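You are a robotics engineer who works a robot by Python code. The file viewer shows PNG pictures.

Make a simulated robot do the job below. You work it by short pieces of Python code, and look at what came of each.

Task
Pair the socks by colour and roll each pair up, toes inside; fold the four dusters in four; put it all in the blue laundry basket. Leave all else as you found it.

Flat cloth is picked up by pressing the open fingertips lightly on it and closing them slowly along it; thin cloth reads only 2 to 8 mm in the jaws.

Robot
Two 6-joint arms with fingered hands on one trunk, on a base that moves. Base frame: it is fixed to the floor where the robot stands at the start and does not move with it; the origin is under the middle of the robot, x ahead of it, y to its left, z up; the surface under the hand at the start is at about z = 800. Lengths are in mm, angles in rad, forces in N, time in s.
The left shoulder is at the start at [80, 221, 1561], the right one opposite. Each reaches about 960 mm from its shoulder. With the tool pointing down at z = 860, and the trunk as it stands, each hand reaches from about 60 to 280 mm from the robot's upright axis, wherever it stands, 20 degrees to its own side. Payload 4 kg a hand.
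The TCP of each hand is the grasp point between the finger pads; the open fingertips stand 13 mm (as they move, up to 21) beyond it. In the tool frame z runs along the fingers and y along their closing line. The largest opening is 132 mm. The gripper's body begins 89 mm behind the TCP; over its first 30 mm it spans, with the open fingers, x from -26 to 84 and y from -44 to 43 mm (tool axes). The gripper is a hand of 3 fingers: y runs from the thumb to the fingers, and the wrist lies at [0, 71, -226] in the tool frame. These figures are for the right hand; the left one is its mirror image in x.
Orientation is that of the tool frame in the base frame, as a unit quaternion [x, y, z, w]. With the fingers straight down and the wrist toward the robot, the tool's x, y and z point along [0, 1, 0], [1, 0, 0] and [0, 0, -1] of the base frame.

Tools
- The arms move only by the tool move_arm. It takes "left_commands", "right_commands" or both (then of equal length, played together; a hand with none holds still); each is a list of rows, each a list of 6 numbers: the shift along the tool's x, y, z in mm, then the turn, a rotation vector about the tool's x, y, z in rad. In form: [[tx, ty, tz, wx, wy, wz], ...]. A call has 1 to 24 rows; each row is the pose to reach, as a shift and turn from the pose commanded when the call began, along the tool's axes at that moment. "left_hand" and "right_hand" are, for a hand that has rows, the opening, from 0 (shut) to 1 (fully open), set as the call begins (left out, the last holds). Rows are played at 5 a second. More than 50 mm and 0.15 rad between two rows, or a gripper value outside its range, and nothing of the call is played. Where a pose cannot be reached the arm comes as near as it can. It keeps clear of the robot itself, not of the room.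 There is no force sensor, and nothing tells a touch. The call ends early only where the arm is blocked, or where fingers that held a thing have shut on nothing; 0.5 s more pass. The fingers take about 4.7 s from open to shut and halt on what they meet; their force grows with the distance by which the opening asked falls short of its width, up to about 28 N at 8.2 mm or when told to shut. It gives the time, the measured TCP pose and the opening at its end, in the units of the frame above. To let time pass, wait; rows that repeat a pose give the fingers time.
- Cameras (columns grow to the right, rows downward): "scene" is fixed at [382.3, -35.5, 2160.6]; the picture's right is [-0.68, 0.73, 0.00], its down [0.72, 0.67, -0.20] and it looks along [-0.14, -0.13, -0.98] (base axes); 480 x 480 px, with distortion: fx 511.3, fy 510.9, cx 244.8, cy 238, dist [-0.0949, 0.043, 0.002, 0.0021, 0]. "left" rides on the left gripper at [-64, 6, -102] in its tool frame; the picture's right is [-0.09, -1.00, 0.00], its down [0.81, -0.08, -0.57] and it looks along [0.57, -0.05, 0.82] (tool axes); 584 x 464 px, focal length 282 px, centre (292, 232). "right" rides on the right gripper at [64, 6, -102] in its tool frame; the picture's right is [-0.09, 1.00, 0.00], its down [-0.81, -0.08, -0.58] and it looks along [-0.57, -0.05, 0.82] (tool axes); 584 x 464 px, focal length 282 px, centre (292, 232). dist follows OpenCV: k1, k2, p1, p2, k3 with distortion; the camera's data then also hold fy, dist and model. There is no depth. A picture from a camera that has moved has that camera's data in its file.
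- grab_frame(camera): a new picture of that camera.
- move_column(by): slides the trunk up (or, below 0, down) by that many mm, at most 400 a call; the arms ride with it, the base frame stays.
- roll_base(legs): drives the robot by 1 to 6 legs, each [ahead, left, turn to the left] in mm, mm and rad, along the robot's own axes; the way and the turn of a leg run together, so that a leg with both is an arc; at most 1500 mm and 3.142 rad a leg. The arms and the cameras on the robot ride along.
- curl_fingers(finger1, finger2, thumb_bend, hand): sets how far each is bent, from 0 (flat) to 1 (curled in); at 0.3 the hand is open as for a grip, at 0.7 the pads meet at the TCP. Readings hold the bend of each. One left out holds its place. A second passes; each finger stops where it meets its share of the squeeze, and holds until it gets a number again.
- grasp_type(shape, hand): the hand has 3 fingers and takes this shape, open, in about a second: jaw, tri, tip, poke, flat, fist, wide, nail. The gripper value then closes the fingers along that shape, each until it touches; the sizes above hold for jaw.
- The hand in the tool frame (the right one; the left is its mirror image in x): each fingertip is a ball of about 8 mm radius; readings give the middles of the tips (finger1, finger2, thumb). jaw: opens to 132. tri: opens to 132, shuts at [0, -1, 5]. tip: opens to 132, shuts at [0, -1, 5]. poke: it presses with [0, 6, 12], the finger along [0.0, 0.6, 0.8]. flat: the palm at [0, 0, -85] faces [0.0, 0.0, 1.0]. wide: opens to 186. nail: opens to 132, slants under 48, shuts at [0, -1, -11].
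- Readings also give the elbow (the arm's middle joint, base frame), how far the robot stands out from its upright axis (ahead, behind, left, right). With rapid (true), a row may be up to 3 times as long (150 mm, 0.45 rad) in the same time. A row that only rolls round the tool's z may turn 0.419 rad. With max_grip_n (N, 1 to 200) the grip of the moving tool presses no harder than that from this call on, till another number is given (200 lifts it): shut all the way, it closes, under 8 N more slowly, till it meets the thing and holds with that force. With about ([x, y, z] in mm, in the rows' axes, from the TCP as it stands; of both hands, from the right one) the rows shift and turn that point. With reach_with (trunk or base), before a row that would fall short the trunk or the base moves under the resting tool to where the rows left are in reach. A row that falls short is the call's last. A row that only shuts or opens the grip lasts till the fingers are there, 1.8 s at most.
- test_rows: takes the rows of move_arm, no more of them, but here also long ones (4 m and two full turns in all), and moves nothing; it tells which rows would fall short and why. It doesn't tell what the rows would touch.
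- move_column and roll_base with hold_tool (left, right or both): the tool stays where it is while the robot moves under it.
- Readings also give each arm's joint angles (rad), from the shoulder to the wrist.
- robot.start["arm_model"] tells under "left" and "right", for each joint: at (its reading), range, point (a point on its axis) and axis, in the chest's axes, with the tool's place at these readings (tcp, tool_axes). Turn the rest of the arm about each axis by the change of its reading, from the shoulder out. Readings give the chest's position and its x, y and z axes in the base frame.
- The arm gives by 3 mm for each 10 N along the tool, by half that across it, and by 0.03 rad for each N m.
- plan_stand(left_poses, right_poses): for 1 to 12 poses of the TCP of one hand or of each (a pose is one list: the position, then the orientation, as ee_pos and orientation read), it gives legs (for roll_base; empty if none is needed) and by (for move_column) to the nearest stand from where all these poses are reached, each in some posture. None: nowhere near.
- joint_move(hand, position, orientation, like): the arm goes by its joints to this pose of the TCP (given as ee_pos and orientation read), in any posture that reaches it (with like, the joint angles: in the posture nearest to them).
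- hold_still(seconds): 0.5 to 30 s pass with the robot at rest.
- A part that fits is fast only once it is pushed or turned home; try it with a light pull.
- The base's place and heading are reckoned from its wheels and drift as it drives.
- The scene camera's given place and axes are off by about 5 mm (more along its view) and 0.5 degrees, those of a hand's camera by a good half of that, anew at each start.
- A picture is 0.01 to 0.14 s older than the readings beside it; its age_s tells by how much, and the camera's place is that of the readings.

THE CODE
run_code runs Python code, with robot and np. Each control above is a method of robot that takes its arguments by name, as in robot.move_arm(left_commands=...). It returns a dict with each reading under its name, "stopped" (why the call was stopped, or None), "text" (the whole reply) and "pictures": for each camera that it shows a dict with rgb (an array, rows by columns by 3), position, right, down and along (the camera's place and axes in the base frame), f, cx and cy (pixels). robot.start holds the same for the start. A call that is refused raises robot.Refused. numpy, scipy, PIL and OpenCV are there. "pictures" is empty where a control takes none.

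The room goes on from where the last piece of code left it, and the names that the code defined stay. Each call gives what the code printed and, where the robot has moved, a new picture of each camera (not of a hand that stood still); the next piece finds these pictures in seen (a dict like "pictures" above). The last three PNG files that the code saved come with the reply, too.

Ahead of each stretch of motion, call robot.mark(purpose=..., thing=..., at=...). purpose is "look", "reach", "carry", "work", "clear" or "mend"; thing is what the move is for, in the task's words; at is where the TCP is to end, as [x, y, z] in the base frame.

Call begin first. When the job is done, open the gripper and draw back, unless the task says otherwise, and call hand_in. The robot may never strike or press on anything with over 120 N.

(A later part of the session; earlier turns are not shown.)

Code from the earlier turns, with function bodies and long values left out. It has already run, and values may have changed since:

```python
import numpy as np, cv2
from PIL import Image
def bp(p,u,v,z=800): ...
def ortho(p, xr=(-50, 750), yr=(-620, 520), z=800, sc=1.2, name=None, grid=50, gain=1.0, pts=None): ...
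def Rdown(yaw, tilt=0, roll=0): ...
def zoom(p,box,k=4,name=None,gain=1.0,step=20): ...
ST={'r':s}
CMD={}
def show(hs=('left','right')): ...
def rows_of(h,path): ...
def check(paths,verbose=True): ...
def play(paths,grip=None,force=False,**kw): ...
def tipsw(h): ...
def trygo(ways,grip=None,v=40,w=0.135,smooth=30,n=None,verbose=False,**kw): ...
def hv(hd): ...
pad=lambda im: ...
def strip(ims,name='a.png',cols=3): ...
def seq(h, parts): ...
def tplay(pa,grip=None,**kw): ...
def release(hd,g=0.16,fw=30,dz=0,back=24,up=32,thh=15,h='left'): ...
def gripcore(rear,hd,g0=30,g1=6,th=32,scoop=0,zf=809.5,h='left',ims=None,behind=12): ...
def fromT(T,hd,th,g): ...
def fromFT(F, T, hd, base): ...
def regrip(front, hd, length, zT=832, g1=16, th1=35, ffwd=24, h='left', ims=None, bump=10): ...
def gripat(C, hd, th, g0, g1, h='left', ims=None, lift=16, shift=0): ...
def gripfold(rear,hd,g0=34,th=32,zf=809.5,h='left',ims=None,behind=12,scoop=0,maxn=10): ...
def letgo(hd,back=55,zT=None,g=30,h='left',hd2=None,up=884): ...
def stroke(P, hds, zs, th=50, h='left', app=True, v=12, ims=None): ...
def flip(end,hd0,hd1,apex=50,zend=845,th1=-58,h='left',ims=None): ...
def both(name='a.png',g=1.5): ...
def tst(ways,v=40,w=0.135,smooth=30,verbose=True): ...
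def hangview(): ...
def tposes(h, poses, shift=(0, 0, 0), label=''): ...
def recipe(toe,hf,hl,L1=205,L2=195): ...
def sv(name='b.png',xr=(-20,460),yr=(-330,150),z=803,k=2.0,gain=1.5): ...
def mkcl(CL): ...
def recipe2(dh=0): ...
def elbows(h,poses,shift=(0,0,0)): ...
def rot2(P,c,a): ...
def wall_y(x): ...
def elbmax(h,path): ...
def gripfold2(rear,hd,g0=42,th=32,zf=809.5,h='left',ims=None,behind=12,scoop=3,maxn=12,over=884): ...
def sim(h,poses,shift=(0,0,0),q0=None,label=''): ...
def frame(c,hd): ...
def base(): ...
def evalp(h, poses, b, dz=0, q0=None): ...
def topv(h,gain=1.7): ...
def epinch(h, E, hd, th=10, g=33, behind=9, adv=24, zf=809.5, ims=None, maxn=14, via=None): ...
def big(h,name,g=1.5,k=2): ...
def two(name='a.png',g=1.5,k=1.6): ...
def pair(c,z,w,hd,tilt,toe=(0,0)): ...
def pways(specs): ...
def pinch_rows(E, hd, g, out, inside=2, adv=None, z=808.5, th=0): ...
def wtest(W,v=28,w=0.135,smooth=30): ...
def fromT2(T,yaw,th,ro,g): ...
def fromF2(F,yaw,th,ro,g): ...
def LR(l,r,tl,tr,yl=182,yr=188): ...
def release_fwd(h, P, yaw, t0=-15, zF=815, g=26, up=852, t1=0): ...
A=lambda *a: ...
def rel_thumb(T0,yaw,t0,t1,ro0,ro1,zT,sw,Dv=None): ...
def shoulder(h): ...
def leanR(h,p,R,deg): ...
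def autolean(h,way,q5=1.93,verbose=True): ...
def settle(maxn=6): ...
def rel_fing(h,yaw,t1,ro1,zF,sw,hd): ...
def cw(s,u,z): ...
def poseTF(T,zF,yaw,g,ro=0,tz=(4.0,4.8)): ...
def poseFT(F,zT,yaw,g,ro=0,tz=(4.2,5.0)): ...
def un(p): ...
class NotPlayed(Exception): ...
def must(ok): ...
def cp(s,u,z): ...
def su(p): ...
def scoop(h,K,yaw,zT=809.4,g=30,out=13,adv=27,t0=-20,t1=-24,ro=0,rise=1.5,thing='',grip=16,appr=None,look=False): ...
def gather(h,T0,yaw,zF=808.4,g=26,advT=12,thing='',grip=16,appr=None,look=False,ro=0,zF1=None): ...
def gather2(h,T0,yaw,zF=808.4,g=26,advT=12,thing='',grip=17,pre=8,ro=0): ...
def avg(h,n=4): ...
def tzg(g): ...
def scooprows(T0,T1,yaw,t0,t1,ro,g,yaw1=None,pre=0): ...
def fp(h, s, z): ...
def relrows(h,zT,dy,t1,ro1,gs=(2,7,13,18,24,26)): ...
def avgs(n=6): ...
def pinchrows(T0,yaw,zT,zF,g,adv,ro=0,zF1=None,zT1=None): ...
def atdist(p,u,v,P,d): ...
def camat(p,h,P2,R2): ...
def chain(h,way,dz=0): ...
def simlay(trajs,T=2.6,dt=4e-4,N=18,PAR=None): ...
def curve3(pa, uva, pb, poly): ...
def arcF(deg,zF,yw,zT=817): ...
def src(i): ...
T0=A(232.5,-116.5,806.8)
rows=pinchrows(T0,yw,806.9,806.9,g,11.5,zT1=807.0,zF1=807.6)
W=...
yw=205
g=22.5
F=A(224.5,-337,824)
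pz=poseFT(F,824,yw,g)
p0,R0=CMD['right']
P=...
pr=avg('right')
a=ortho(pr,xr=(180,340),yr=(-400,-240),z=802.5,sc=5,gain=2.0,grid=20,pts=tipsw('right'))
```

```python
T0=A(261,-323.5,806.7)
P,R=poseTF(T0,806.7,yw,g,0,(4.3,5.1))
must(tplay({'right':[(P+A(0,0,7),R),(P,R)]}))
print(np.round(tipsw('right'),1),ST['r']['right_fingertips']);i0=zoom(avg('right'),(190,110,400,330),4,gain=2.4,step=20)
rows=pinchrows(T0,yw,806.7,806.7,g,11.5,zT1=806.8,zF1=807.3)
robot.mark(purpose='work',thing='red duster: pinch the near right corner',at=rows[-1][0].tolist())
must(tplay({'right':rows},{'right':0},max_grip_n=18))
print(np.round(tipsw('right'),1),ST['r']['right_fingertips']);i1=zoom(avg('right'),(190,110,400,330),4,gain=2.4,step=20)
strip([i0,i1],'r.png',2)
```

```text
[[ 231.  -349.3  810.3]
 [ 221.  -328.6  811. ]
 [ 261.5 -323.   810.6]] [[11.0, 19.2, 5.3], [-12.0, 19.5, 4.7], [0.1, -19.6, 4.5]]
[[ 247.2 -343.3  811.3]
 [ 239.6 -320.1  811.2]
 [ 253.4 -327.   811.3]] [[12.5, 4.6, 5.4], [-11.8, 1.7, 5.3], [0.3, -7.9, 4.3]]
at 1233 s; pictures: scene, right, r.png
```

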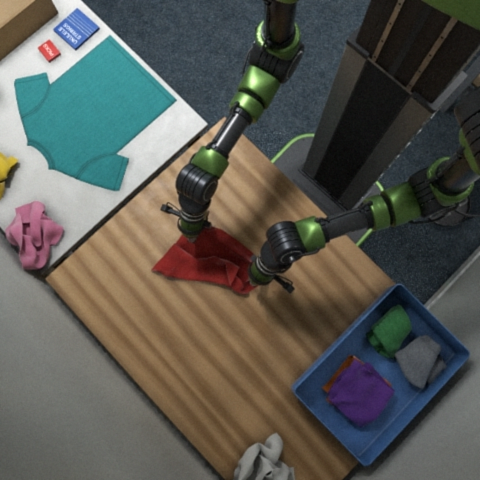

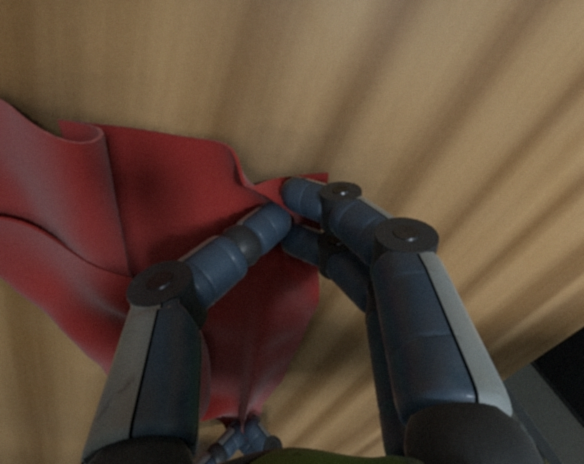

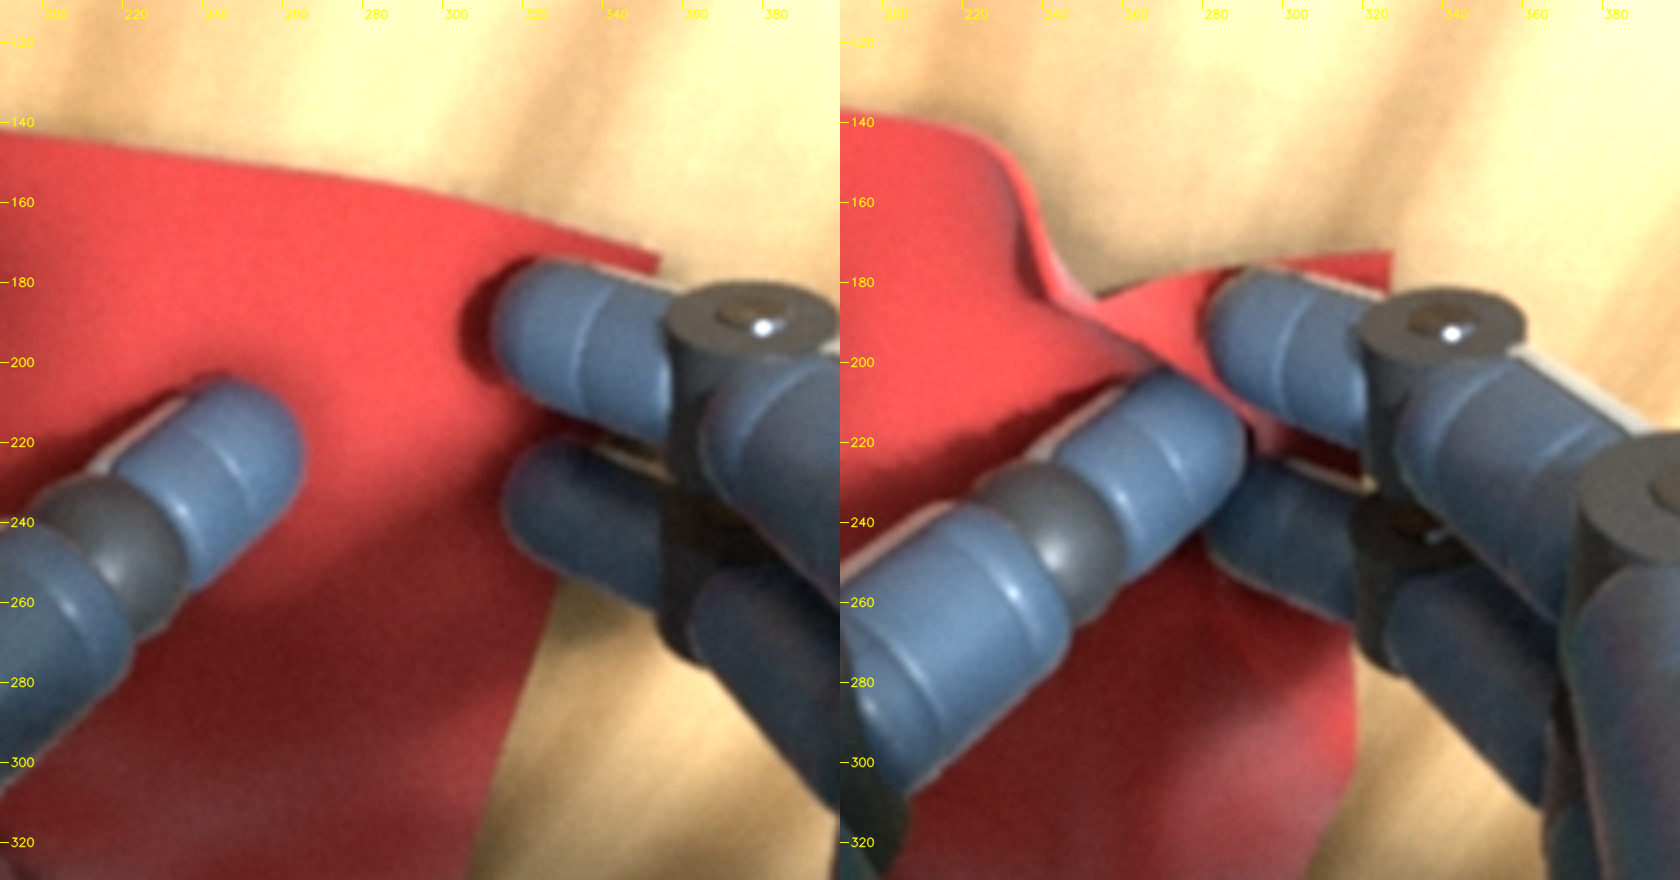

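```python
robot.mark(purpose='carry',thing='red duster: lift it by its two near corners',at=[235,-118,1072])
W={'left':[(A(218,-117,850),Rdown(180,-4,2)),(A(235,-118,905),Rdown(182,-4,4))],'right':[(A(243,-331,845),Rdown(205,-3,-1)),(A(238,-331,905),Rdown(205,-3,-2))]}
must(trygo(W,v=26,smooth=14))
print(ST['r']['left_fingertips'],ST['r']['right_fingertips'])
def held(h):
    t=ST['r'][h+'_fingertips'];return (t[0][1]+t[1][1])/2-t[2][1]
print(held('left'),held('right'))
if held('left')>6.5 and held('right')>6.5:
    W={'left':[(A(235,-118,1072),Rdown(184,-6,4))],'right':[(A(235,-331,1072),Rdown(208,-3,-2))]}
    must(trygo(W,v=36))
show();two('a.png',g=1.6); sv('b.png',xr=(60,460),yr=(-460,-20),z=830,k=2)
```

```text
[[-12.0, 4.2, 5.3], [11.8, 4.7, 4.9], [0.7, -6.3, 2.8]] [[12.5, 4.6, 5.4], [-12.8, 2.3, 4.0], [0.3, -7.9, 4.3]]
10.75 11.35
t 1236.2 stopped None chest [-177.3, -189.1, 1481.4]
left [ 234.7 -118.1 1071.9] [-176.1   -5.6    3.9] cmd [ 235. -118. 1072.] gap 0.0 q [-0.45, -0.02, 2.31, -0.24, -1.73, -2.7] tips [[-12.0, 4.2, 5.3], [11.8, 4.7, 4.9], [0.7, -6.3, 2.8]]
right [ 234.8 -331.4 1072.8] [-151.9   -2.6   -2.1] cmd [ 235. -331. 1072.] gap 0.0 q [-0.16, -0.09, 2.38, 0.23, -1.67, 2.91] tips [[12.5, 4.6, 5.4], [-12.8, 2.3, 4.0], [0.3, -7.9, 4.3]]
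at 1238 s; pictures: scene, right, left, a.png, b.png
```

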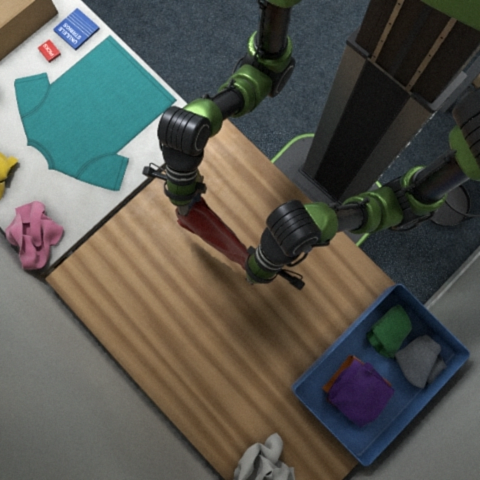

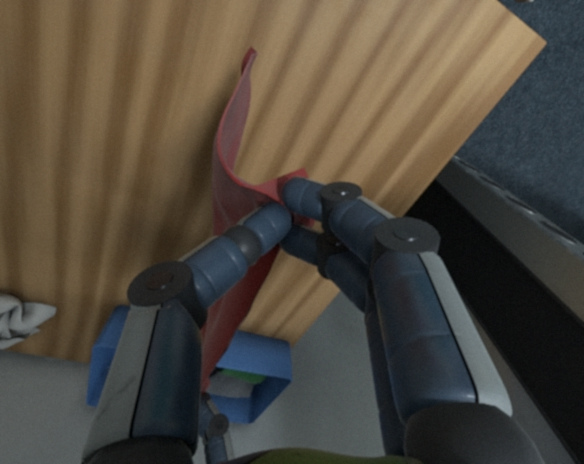

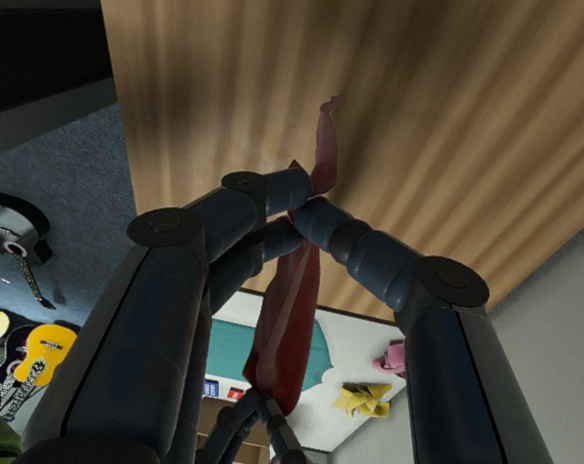

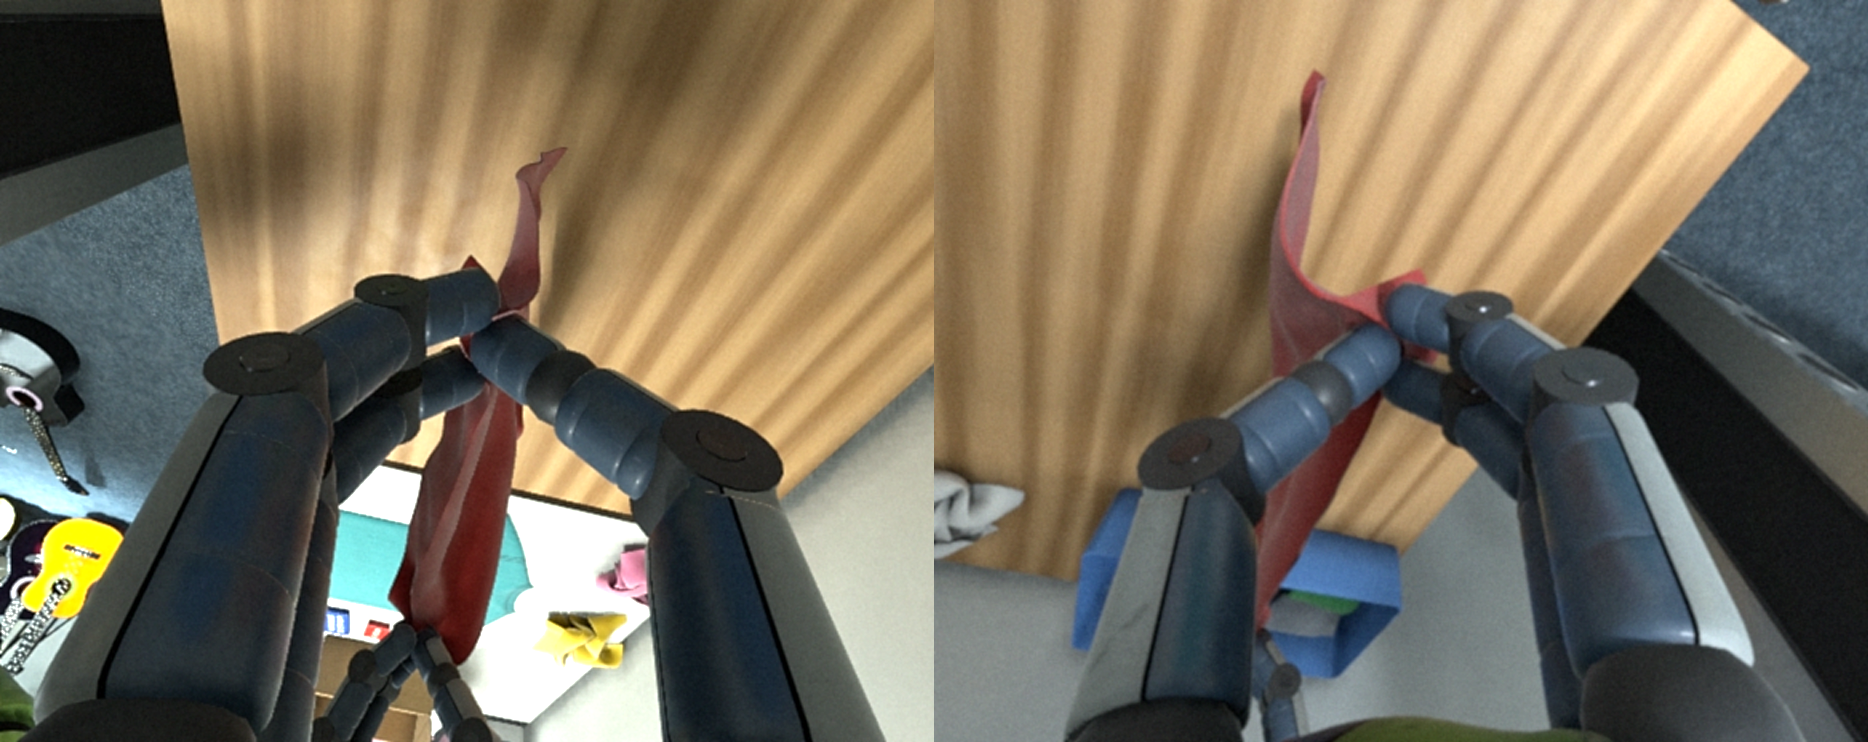

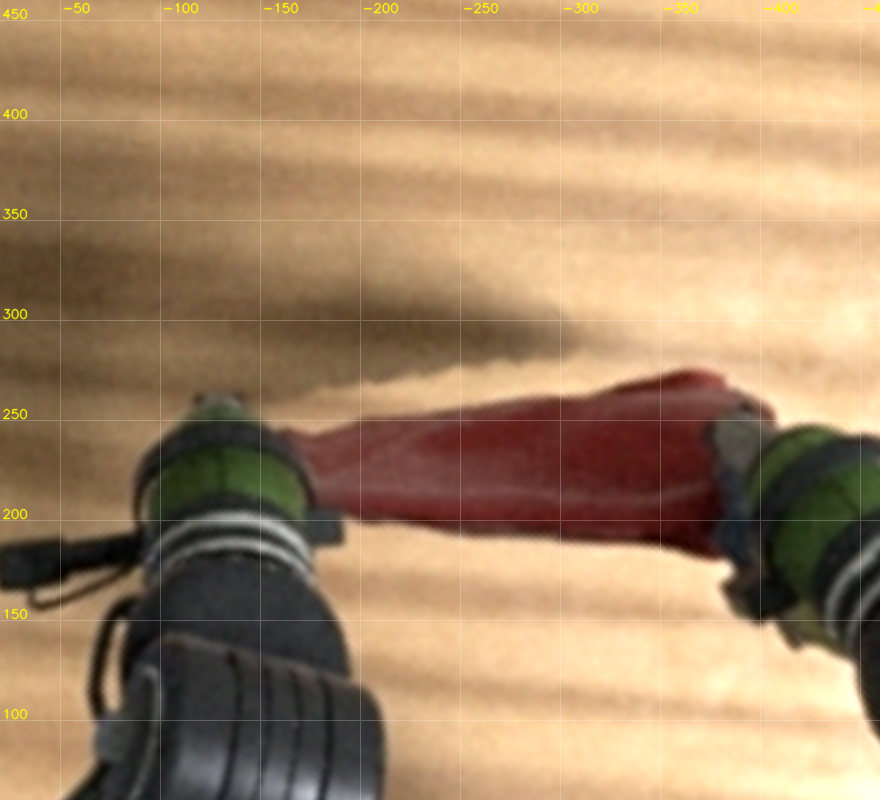

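```python
rowsxz=[(195,1070,215),(158,1064,221),(255,1016,211),(328,944,205),(365,908,202),(392,896,200),(410,896,200)]
sp=[2,3,3,3,2,1,0]
PA={'left':[(A(x+6,-118-s,z),Rdown(184,-6,4)) for (x,z,yw),s in zip(rowsxz,sp)],'right':[(A(x,-331+s,z),Rdown(yw,-3,-2)) for (x,z,yw),s in zip(rowsxz,sp)]}
check(PA,True)
t=robot.test_rows(**{h+'_commands':rows_of(h,PA[h]) for h in PA})['text'];print(t[:60])
if t.startswith('every'):
    robot.mark(purpose='work',thing='red duster: sweep it out flat on the table',at=[416,-118,896])
    play(PA,force=True,rapid=True)
    show(); sv('b.png',xr=(120,520),yr=(-440,-20),k=2.2); two('a.png')
    pl=avg('left');pr=avg('right')
    a=ortho(pl,xr=(170,450),yr=(-380,-50),z=803,sc=2.6,gain=2.0,grid=50);b=ortho(pr,xr=(170,450),yr=(-400,-70),z=803,sc=2.6,gain=1.8,grid=50)
    Image.fromarray(np.hstack([a,b])).save('c.png')
```

```text
left n 7 err 0.2@3 margin 0.12 dq 0.35 step 108 0.000 zmin 896 wrist xmax 368 ymax -106 zmin 1127 qend [-0.28, 0.29, 1.37, -0.17, -1.09, -2.72]
right n 7 err 0.1@3 margin 0.05 dq 0.35 step 108 0.175 zmin 896 wrist xmax 357 ymax -357 zmin 1125 qend [-0.11, 0.22, 1.46, 0.2, -1.06, 2.87]
every row is in reach
left fingertips at the last pose, as n
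t 1239.9 stopped None chest [-175.5, -189.1, 1481.4]
left [ 415.9 -118.2  896.7] [-176.2   -6.     3.8] cmd [ 416. -118.  896.] gap 0.0 q [-0.28, 0.28, 1.4, -0.17, -1.1, -2.73] tips [[-12.0, 4.2, 5.3], [11.8, 4.7, 4.9], [0.7, -6.3, 2.8]]
right [ 409.6 -330.7  897.5] [-160.1   -3.    -2.1] cmd [ 410. -331.  896.] gap 0.0 q [-0.12, 0.21, 1.49, 0.19, -1.08, 2.88] tips [[12.5, 4.6, 5.4], [-12.8, 2.3, 4.0], [0.3, -7.9, 4.3]]
at 1240 s; pictures: scene, right, left, b.png, a.png, c.png
```

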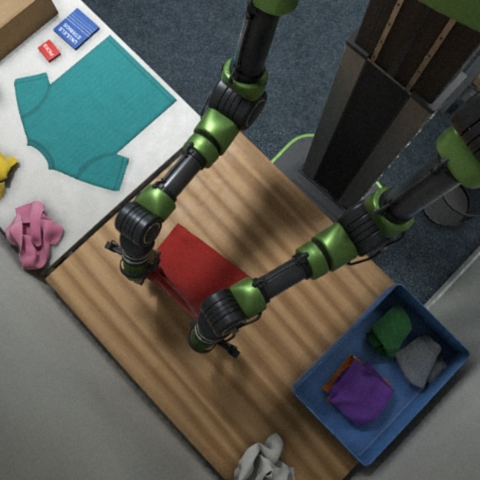

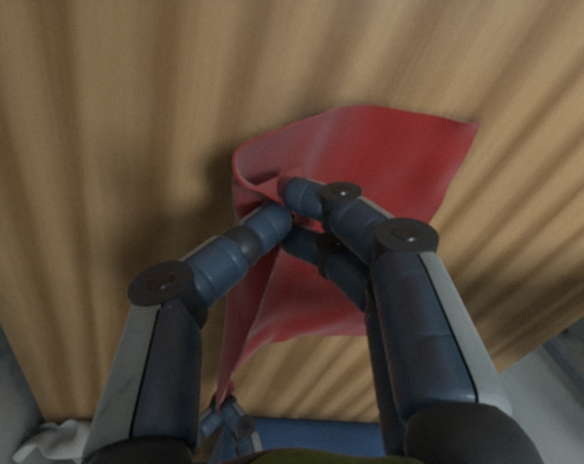

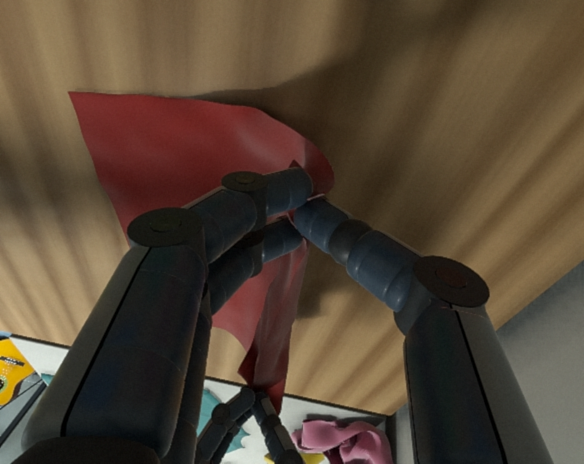

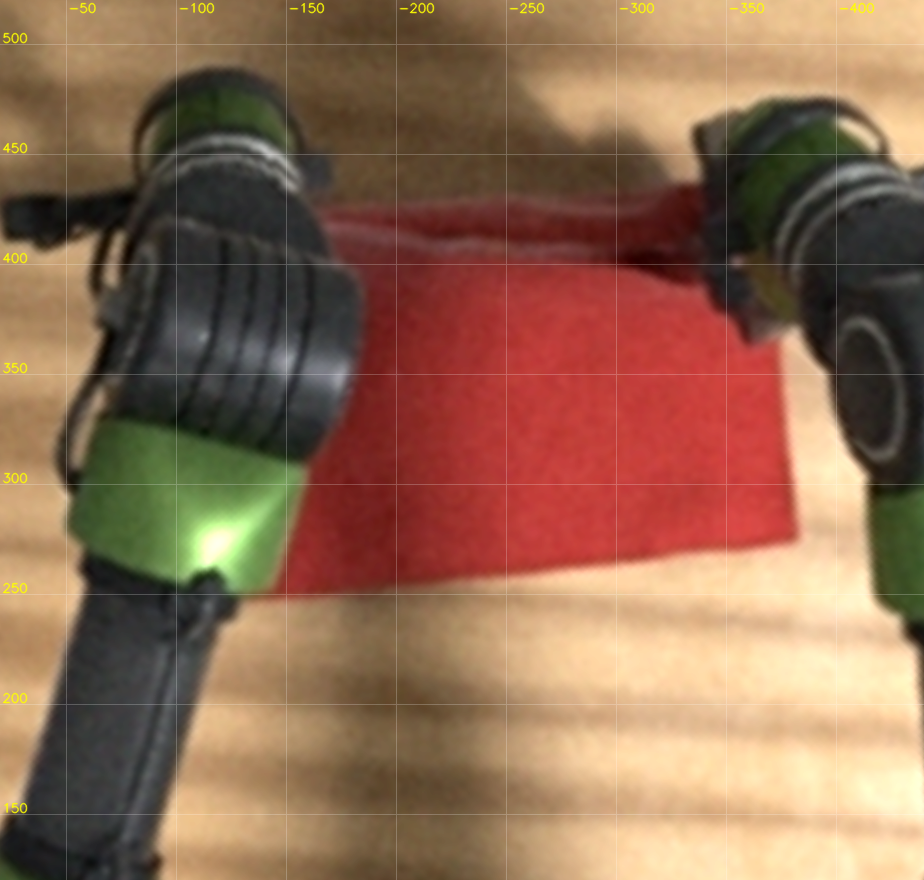

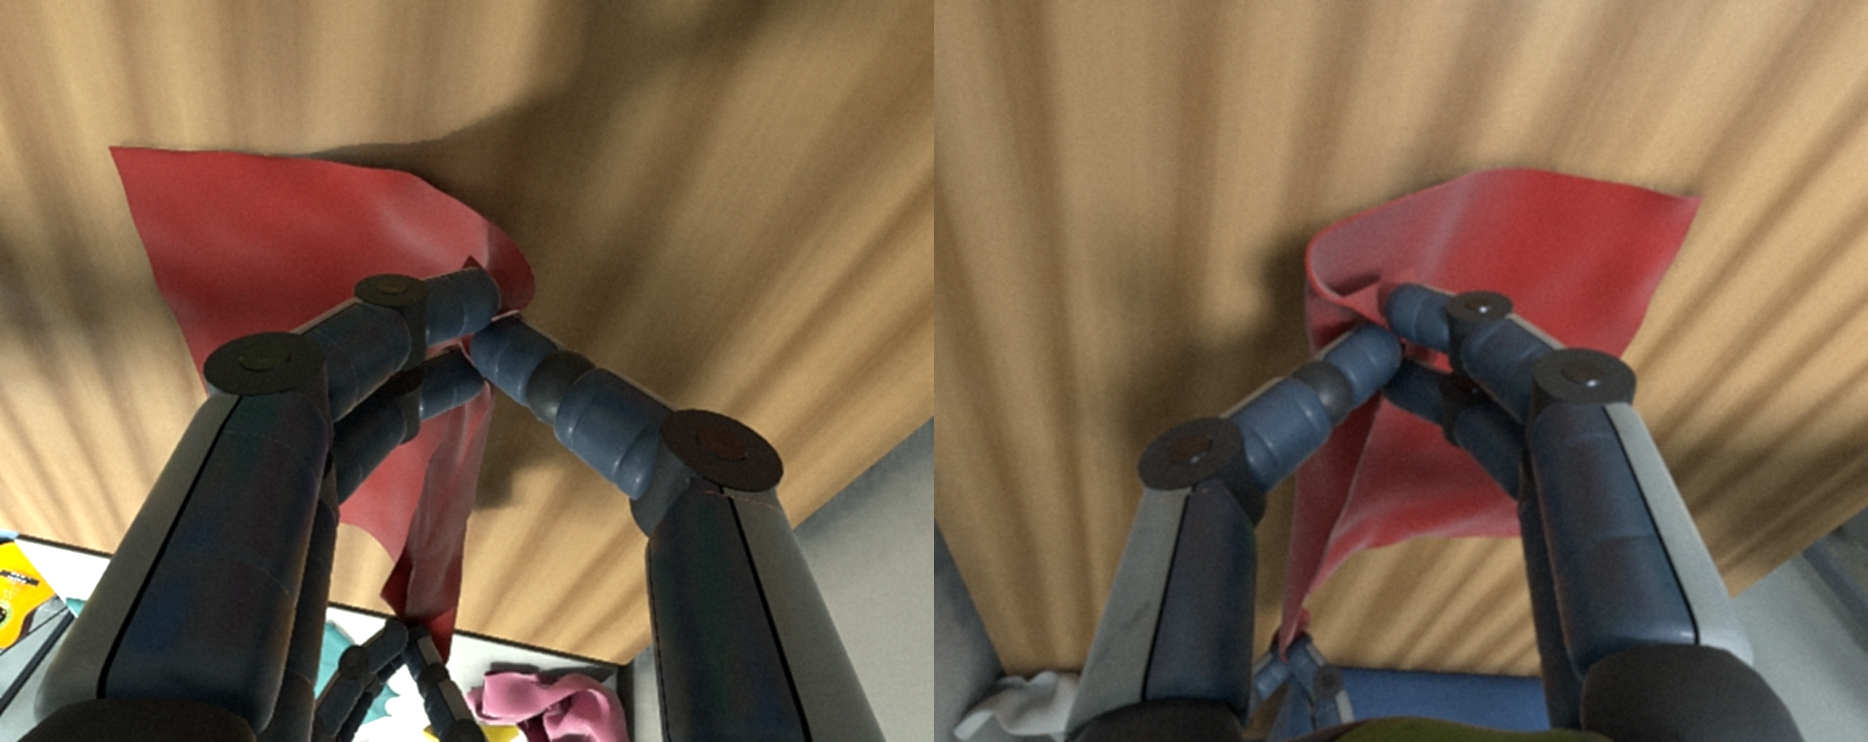

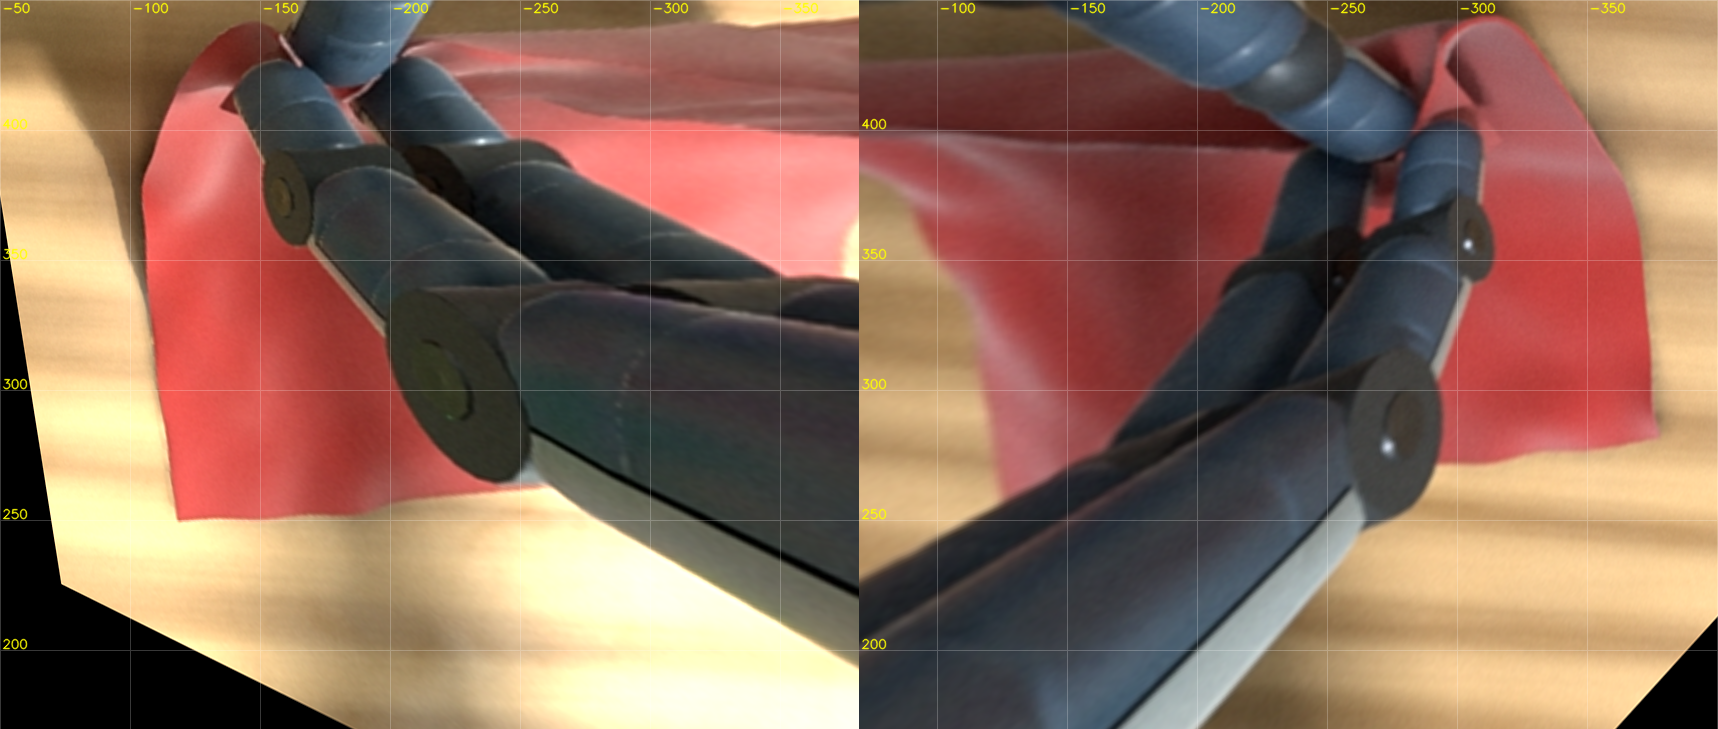

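```python
O=A(250,-118,0);U=hv(6.5);V=hv(-83.5)
def uvz(u,v,z): return O+U*u+V*v+A(0,0,z)
W={'left':[(uvz(u,17,z),Rdown(186,t,2)) for u,z,t in ((125,904,-6),(86,897,-6),(57,879,-6),(39,856,-5),(31,828,-4))],
'right':[(uvz(u,v,z),Rdown(yw_,t,-1)) for u,v,z,t,yw_ in ((115,230,903,-3,200),(84,231,895,-3,200),(57,232,877,-4,200),(39,232,854,-4,200),(32,232,826,-4,200))]}
robot.mark(purpose='work',thing='red duster: first fold',at=W['left'][-1][0].tolist())
if wtest(W,v=20,smooth=20): must(trygo(W,v=20,smooth=20))
show(); sv('b.png',xr=(150,480),yr=(-430,-50),k=2.4); two('a.png')
pl=avg('left');pr=avg('right')
a=ortho(pl,xr=(210,420),yr=(-300,-70),z=804,sc=3.6,gain=2.0,grid=50);b=ortho(pr,xr=(210,420),yr=(-420,-190),z=804,sc=3.6,gain=1.8,grid=50)
Image.fromarray(np.hstack([a,b])).save('c.png')
```

```text
left n 10 err 0.2@0 margin 0.30 dq 0.07 step 19 0.022 zmin 828 wrist xmax 357 ymax -109 zmin 1058 qend [-0.46, -0.04, 1.58, -0.35, -1.01, -2.45]
right n 10 err 0.3@7 margin 0.12 dq 0.06 step 16 0.010 zmin 826 wrist xmax 348 ymax -358 zmin 1056 qend [-0.12, -0.05, 1.58, 0.19, -0.93, 2.85]
    ['every row is in reach'] (322, array([ -78.,   23., 1105.]))
t 1242.9 stopped None chest [-177.0, -189.2, 1481.4]
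left [ 283.4 -131.8  828.3] [-174.    -4.     2.1] cmd [ 282.7 -131.4  828. ] gap 0.0 q [-0.45, -0.04, 1.59, -0.35, -1.01, -2.46] tips [[-11.7, 3.3, 5.6], [11.8, 4.7, 4.9], [0.7, -6.3, 2.8]]
right [ 308.6 -344.9  827. ] [-160.1   -3.8   -1.2] cmd [ 308.1 -344.9  826. ] gap 0.0 q [-0.12, -0.05, 1.59, 0.19, -0.93, 2.86] tips [[12.4, 5.8, 5.7], [-12.8, 2.3, 4.0], [0.3, -7.9, 4.3]]
at 1243 s; pictures: scene, right, left, b.png, a.png, c.png
```

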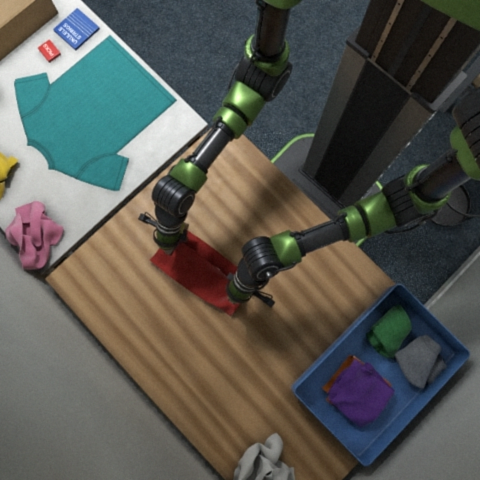

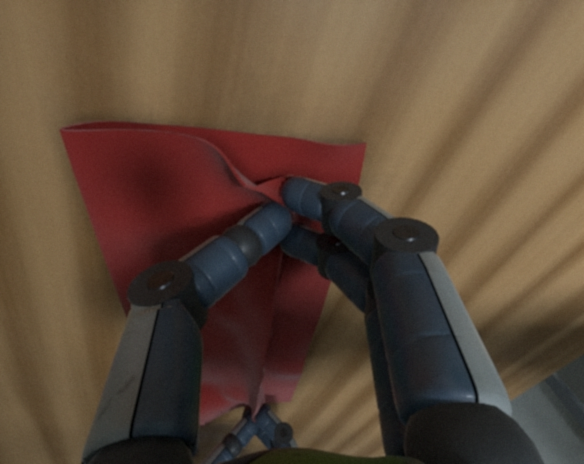

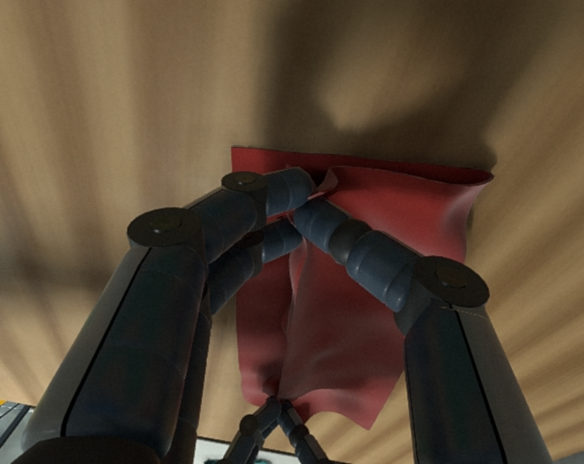

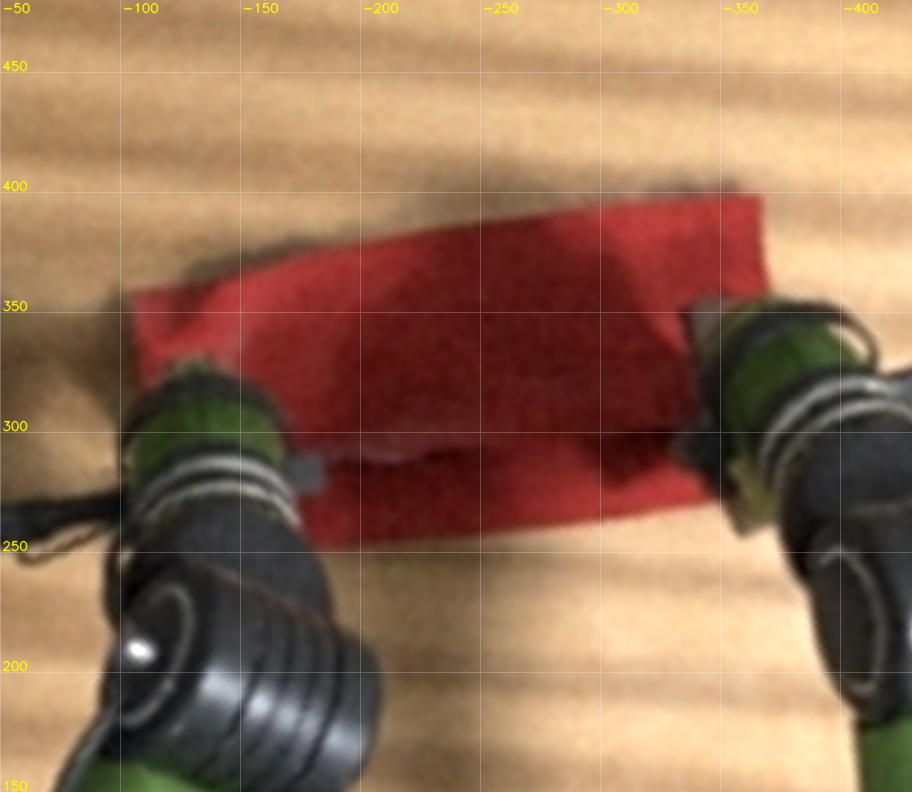

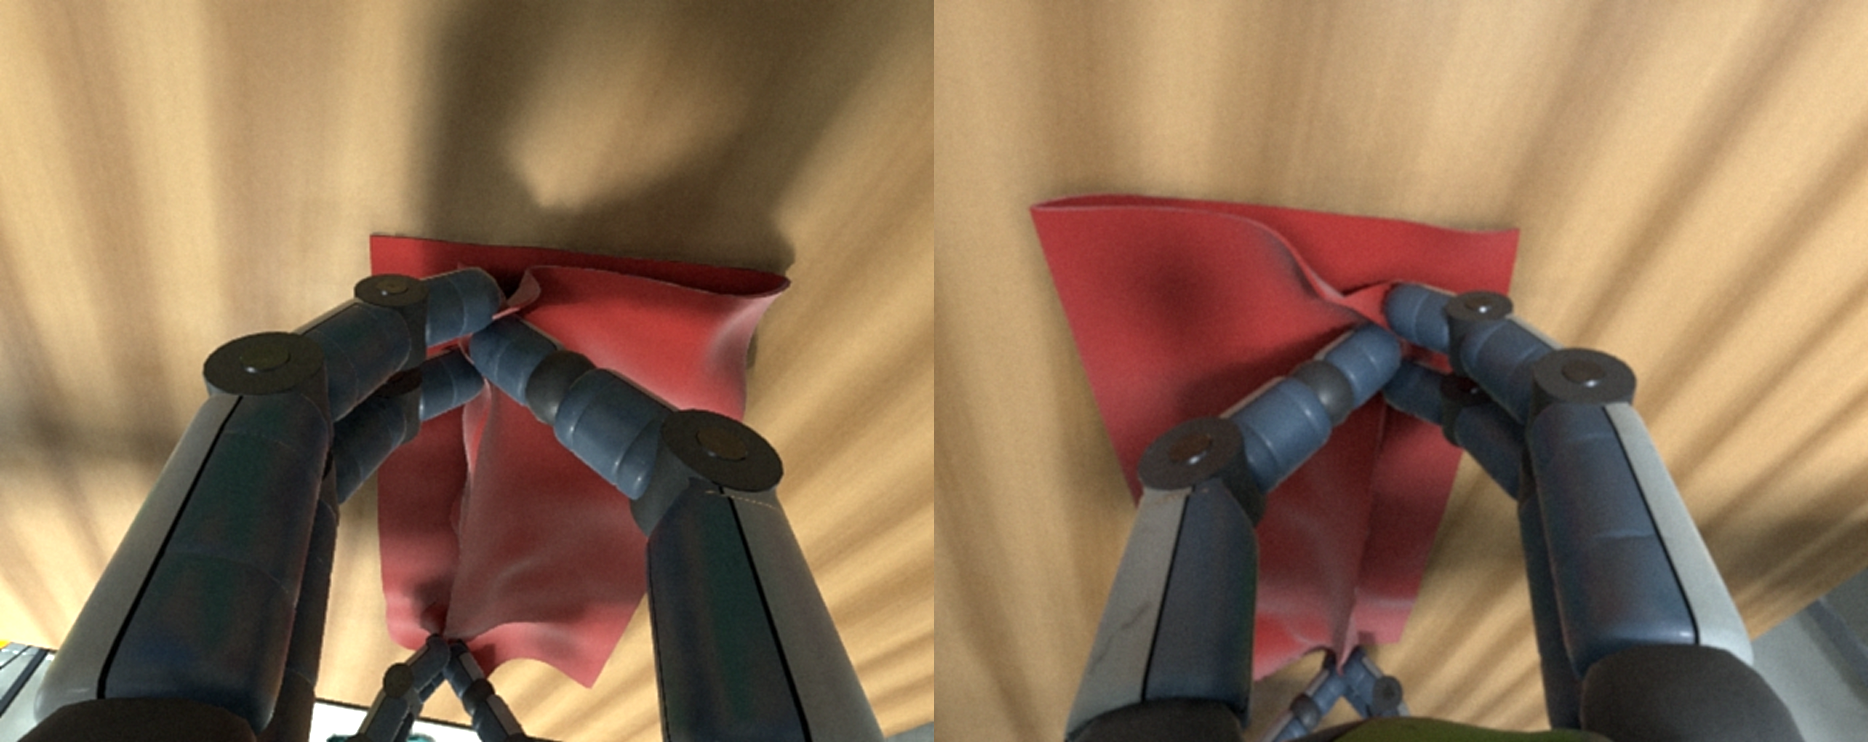

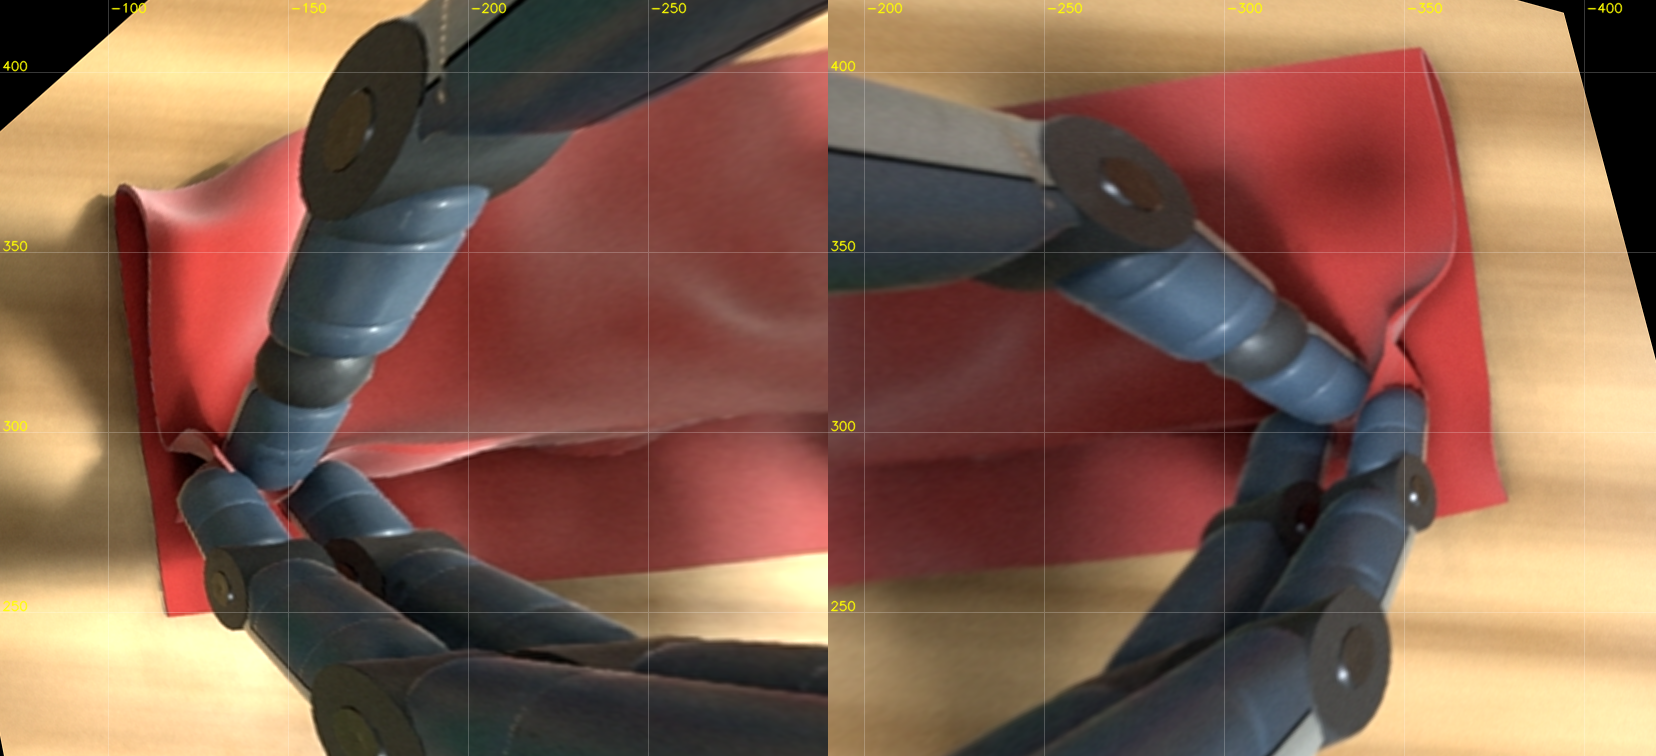

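```python
seqp=((24,836,-10),(14,837,-17),(14,830,-19),(20,825,-19),(27,821,-17))
PA={'left':[(uvz(u,17,z),Rdown(186,t,2)) for u,z,t in seqp],'right':[(uvz(u+1,233,z-1),Rdown(200,t,-1)) for u,z,t in seqp]}
robot.mark(purpose='work',thing='red duster: lay the edge of the first fold',at=PA['left'][-1][0].tolist())
must(tplay(PA))
show(); sv('b.png',xr=(150,480),yr=(-430,-50),k=2.4); two('a.png')
pl=avg('left');pr=avg('right')
a=ortho(pl,xr=(210,420),yr=(-300,-70),z=804,sc=3.6,gain=2.0,grid=50);b=ortho(pr,xr=(210,420),yr=(-420,-190),z=804,sc=3.6,gain=1.8,grid=50)
Image.fromarray(np.hstack([a,b])).save('c.png')
```

```text
t 1244.6 stopped None chest [-176.4, -189.2, 1481.4]
left [ 279.2 -131.9  820.9] [-173.9  -17.2    1.9] cmd [ 278.8 -131.8  821. ] gap 0.0 q [-0.39, 0.07, 1.46, -0.18, -1.17, -2.58] tips [[-11.7, 3.3, 5.6], [11.8, 4.7, 4.9], [0.7, -6.3, 2.8]]
right [ 304.4 -345.9  821.3] [-160.1  -17.    -0.8] cmd [ 304.2 -346.3  820. ] gap 0.0 q [-0.16, 0.08, 1.45, 0.1, -1.14, 2.93] tips [[12.4, 5.8, 5.7], [-12.3, -0.7, 2.4], [0.4, -6.5, 4.3]]
at 1245 s; pictures: scene, right, left, b.png, a.png, c.png
```

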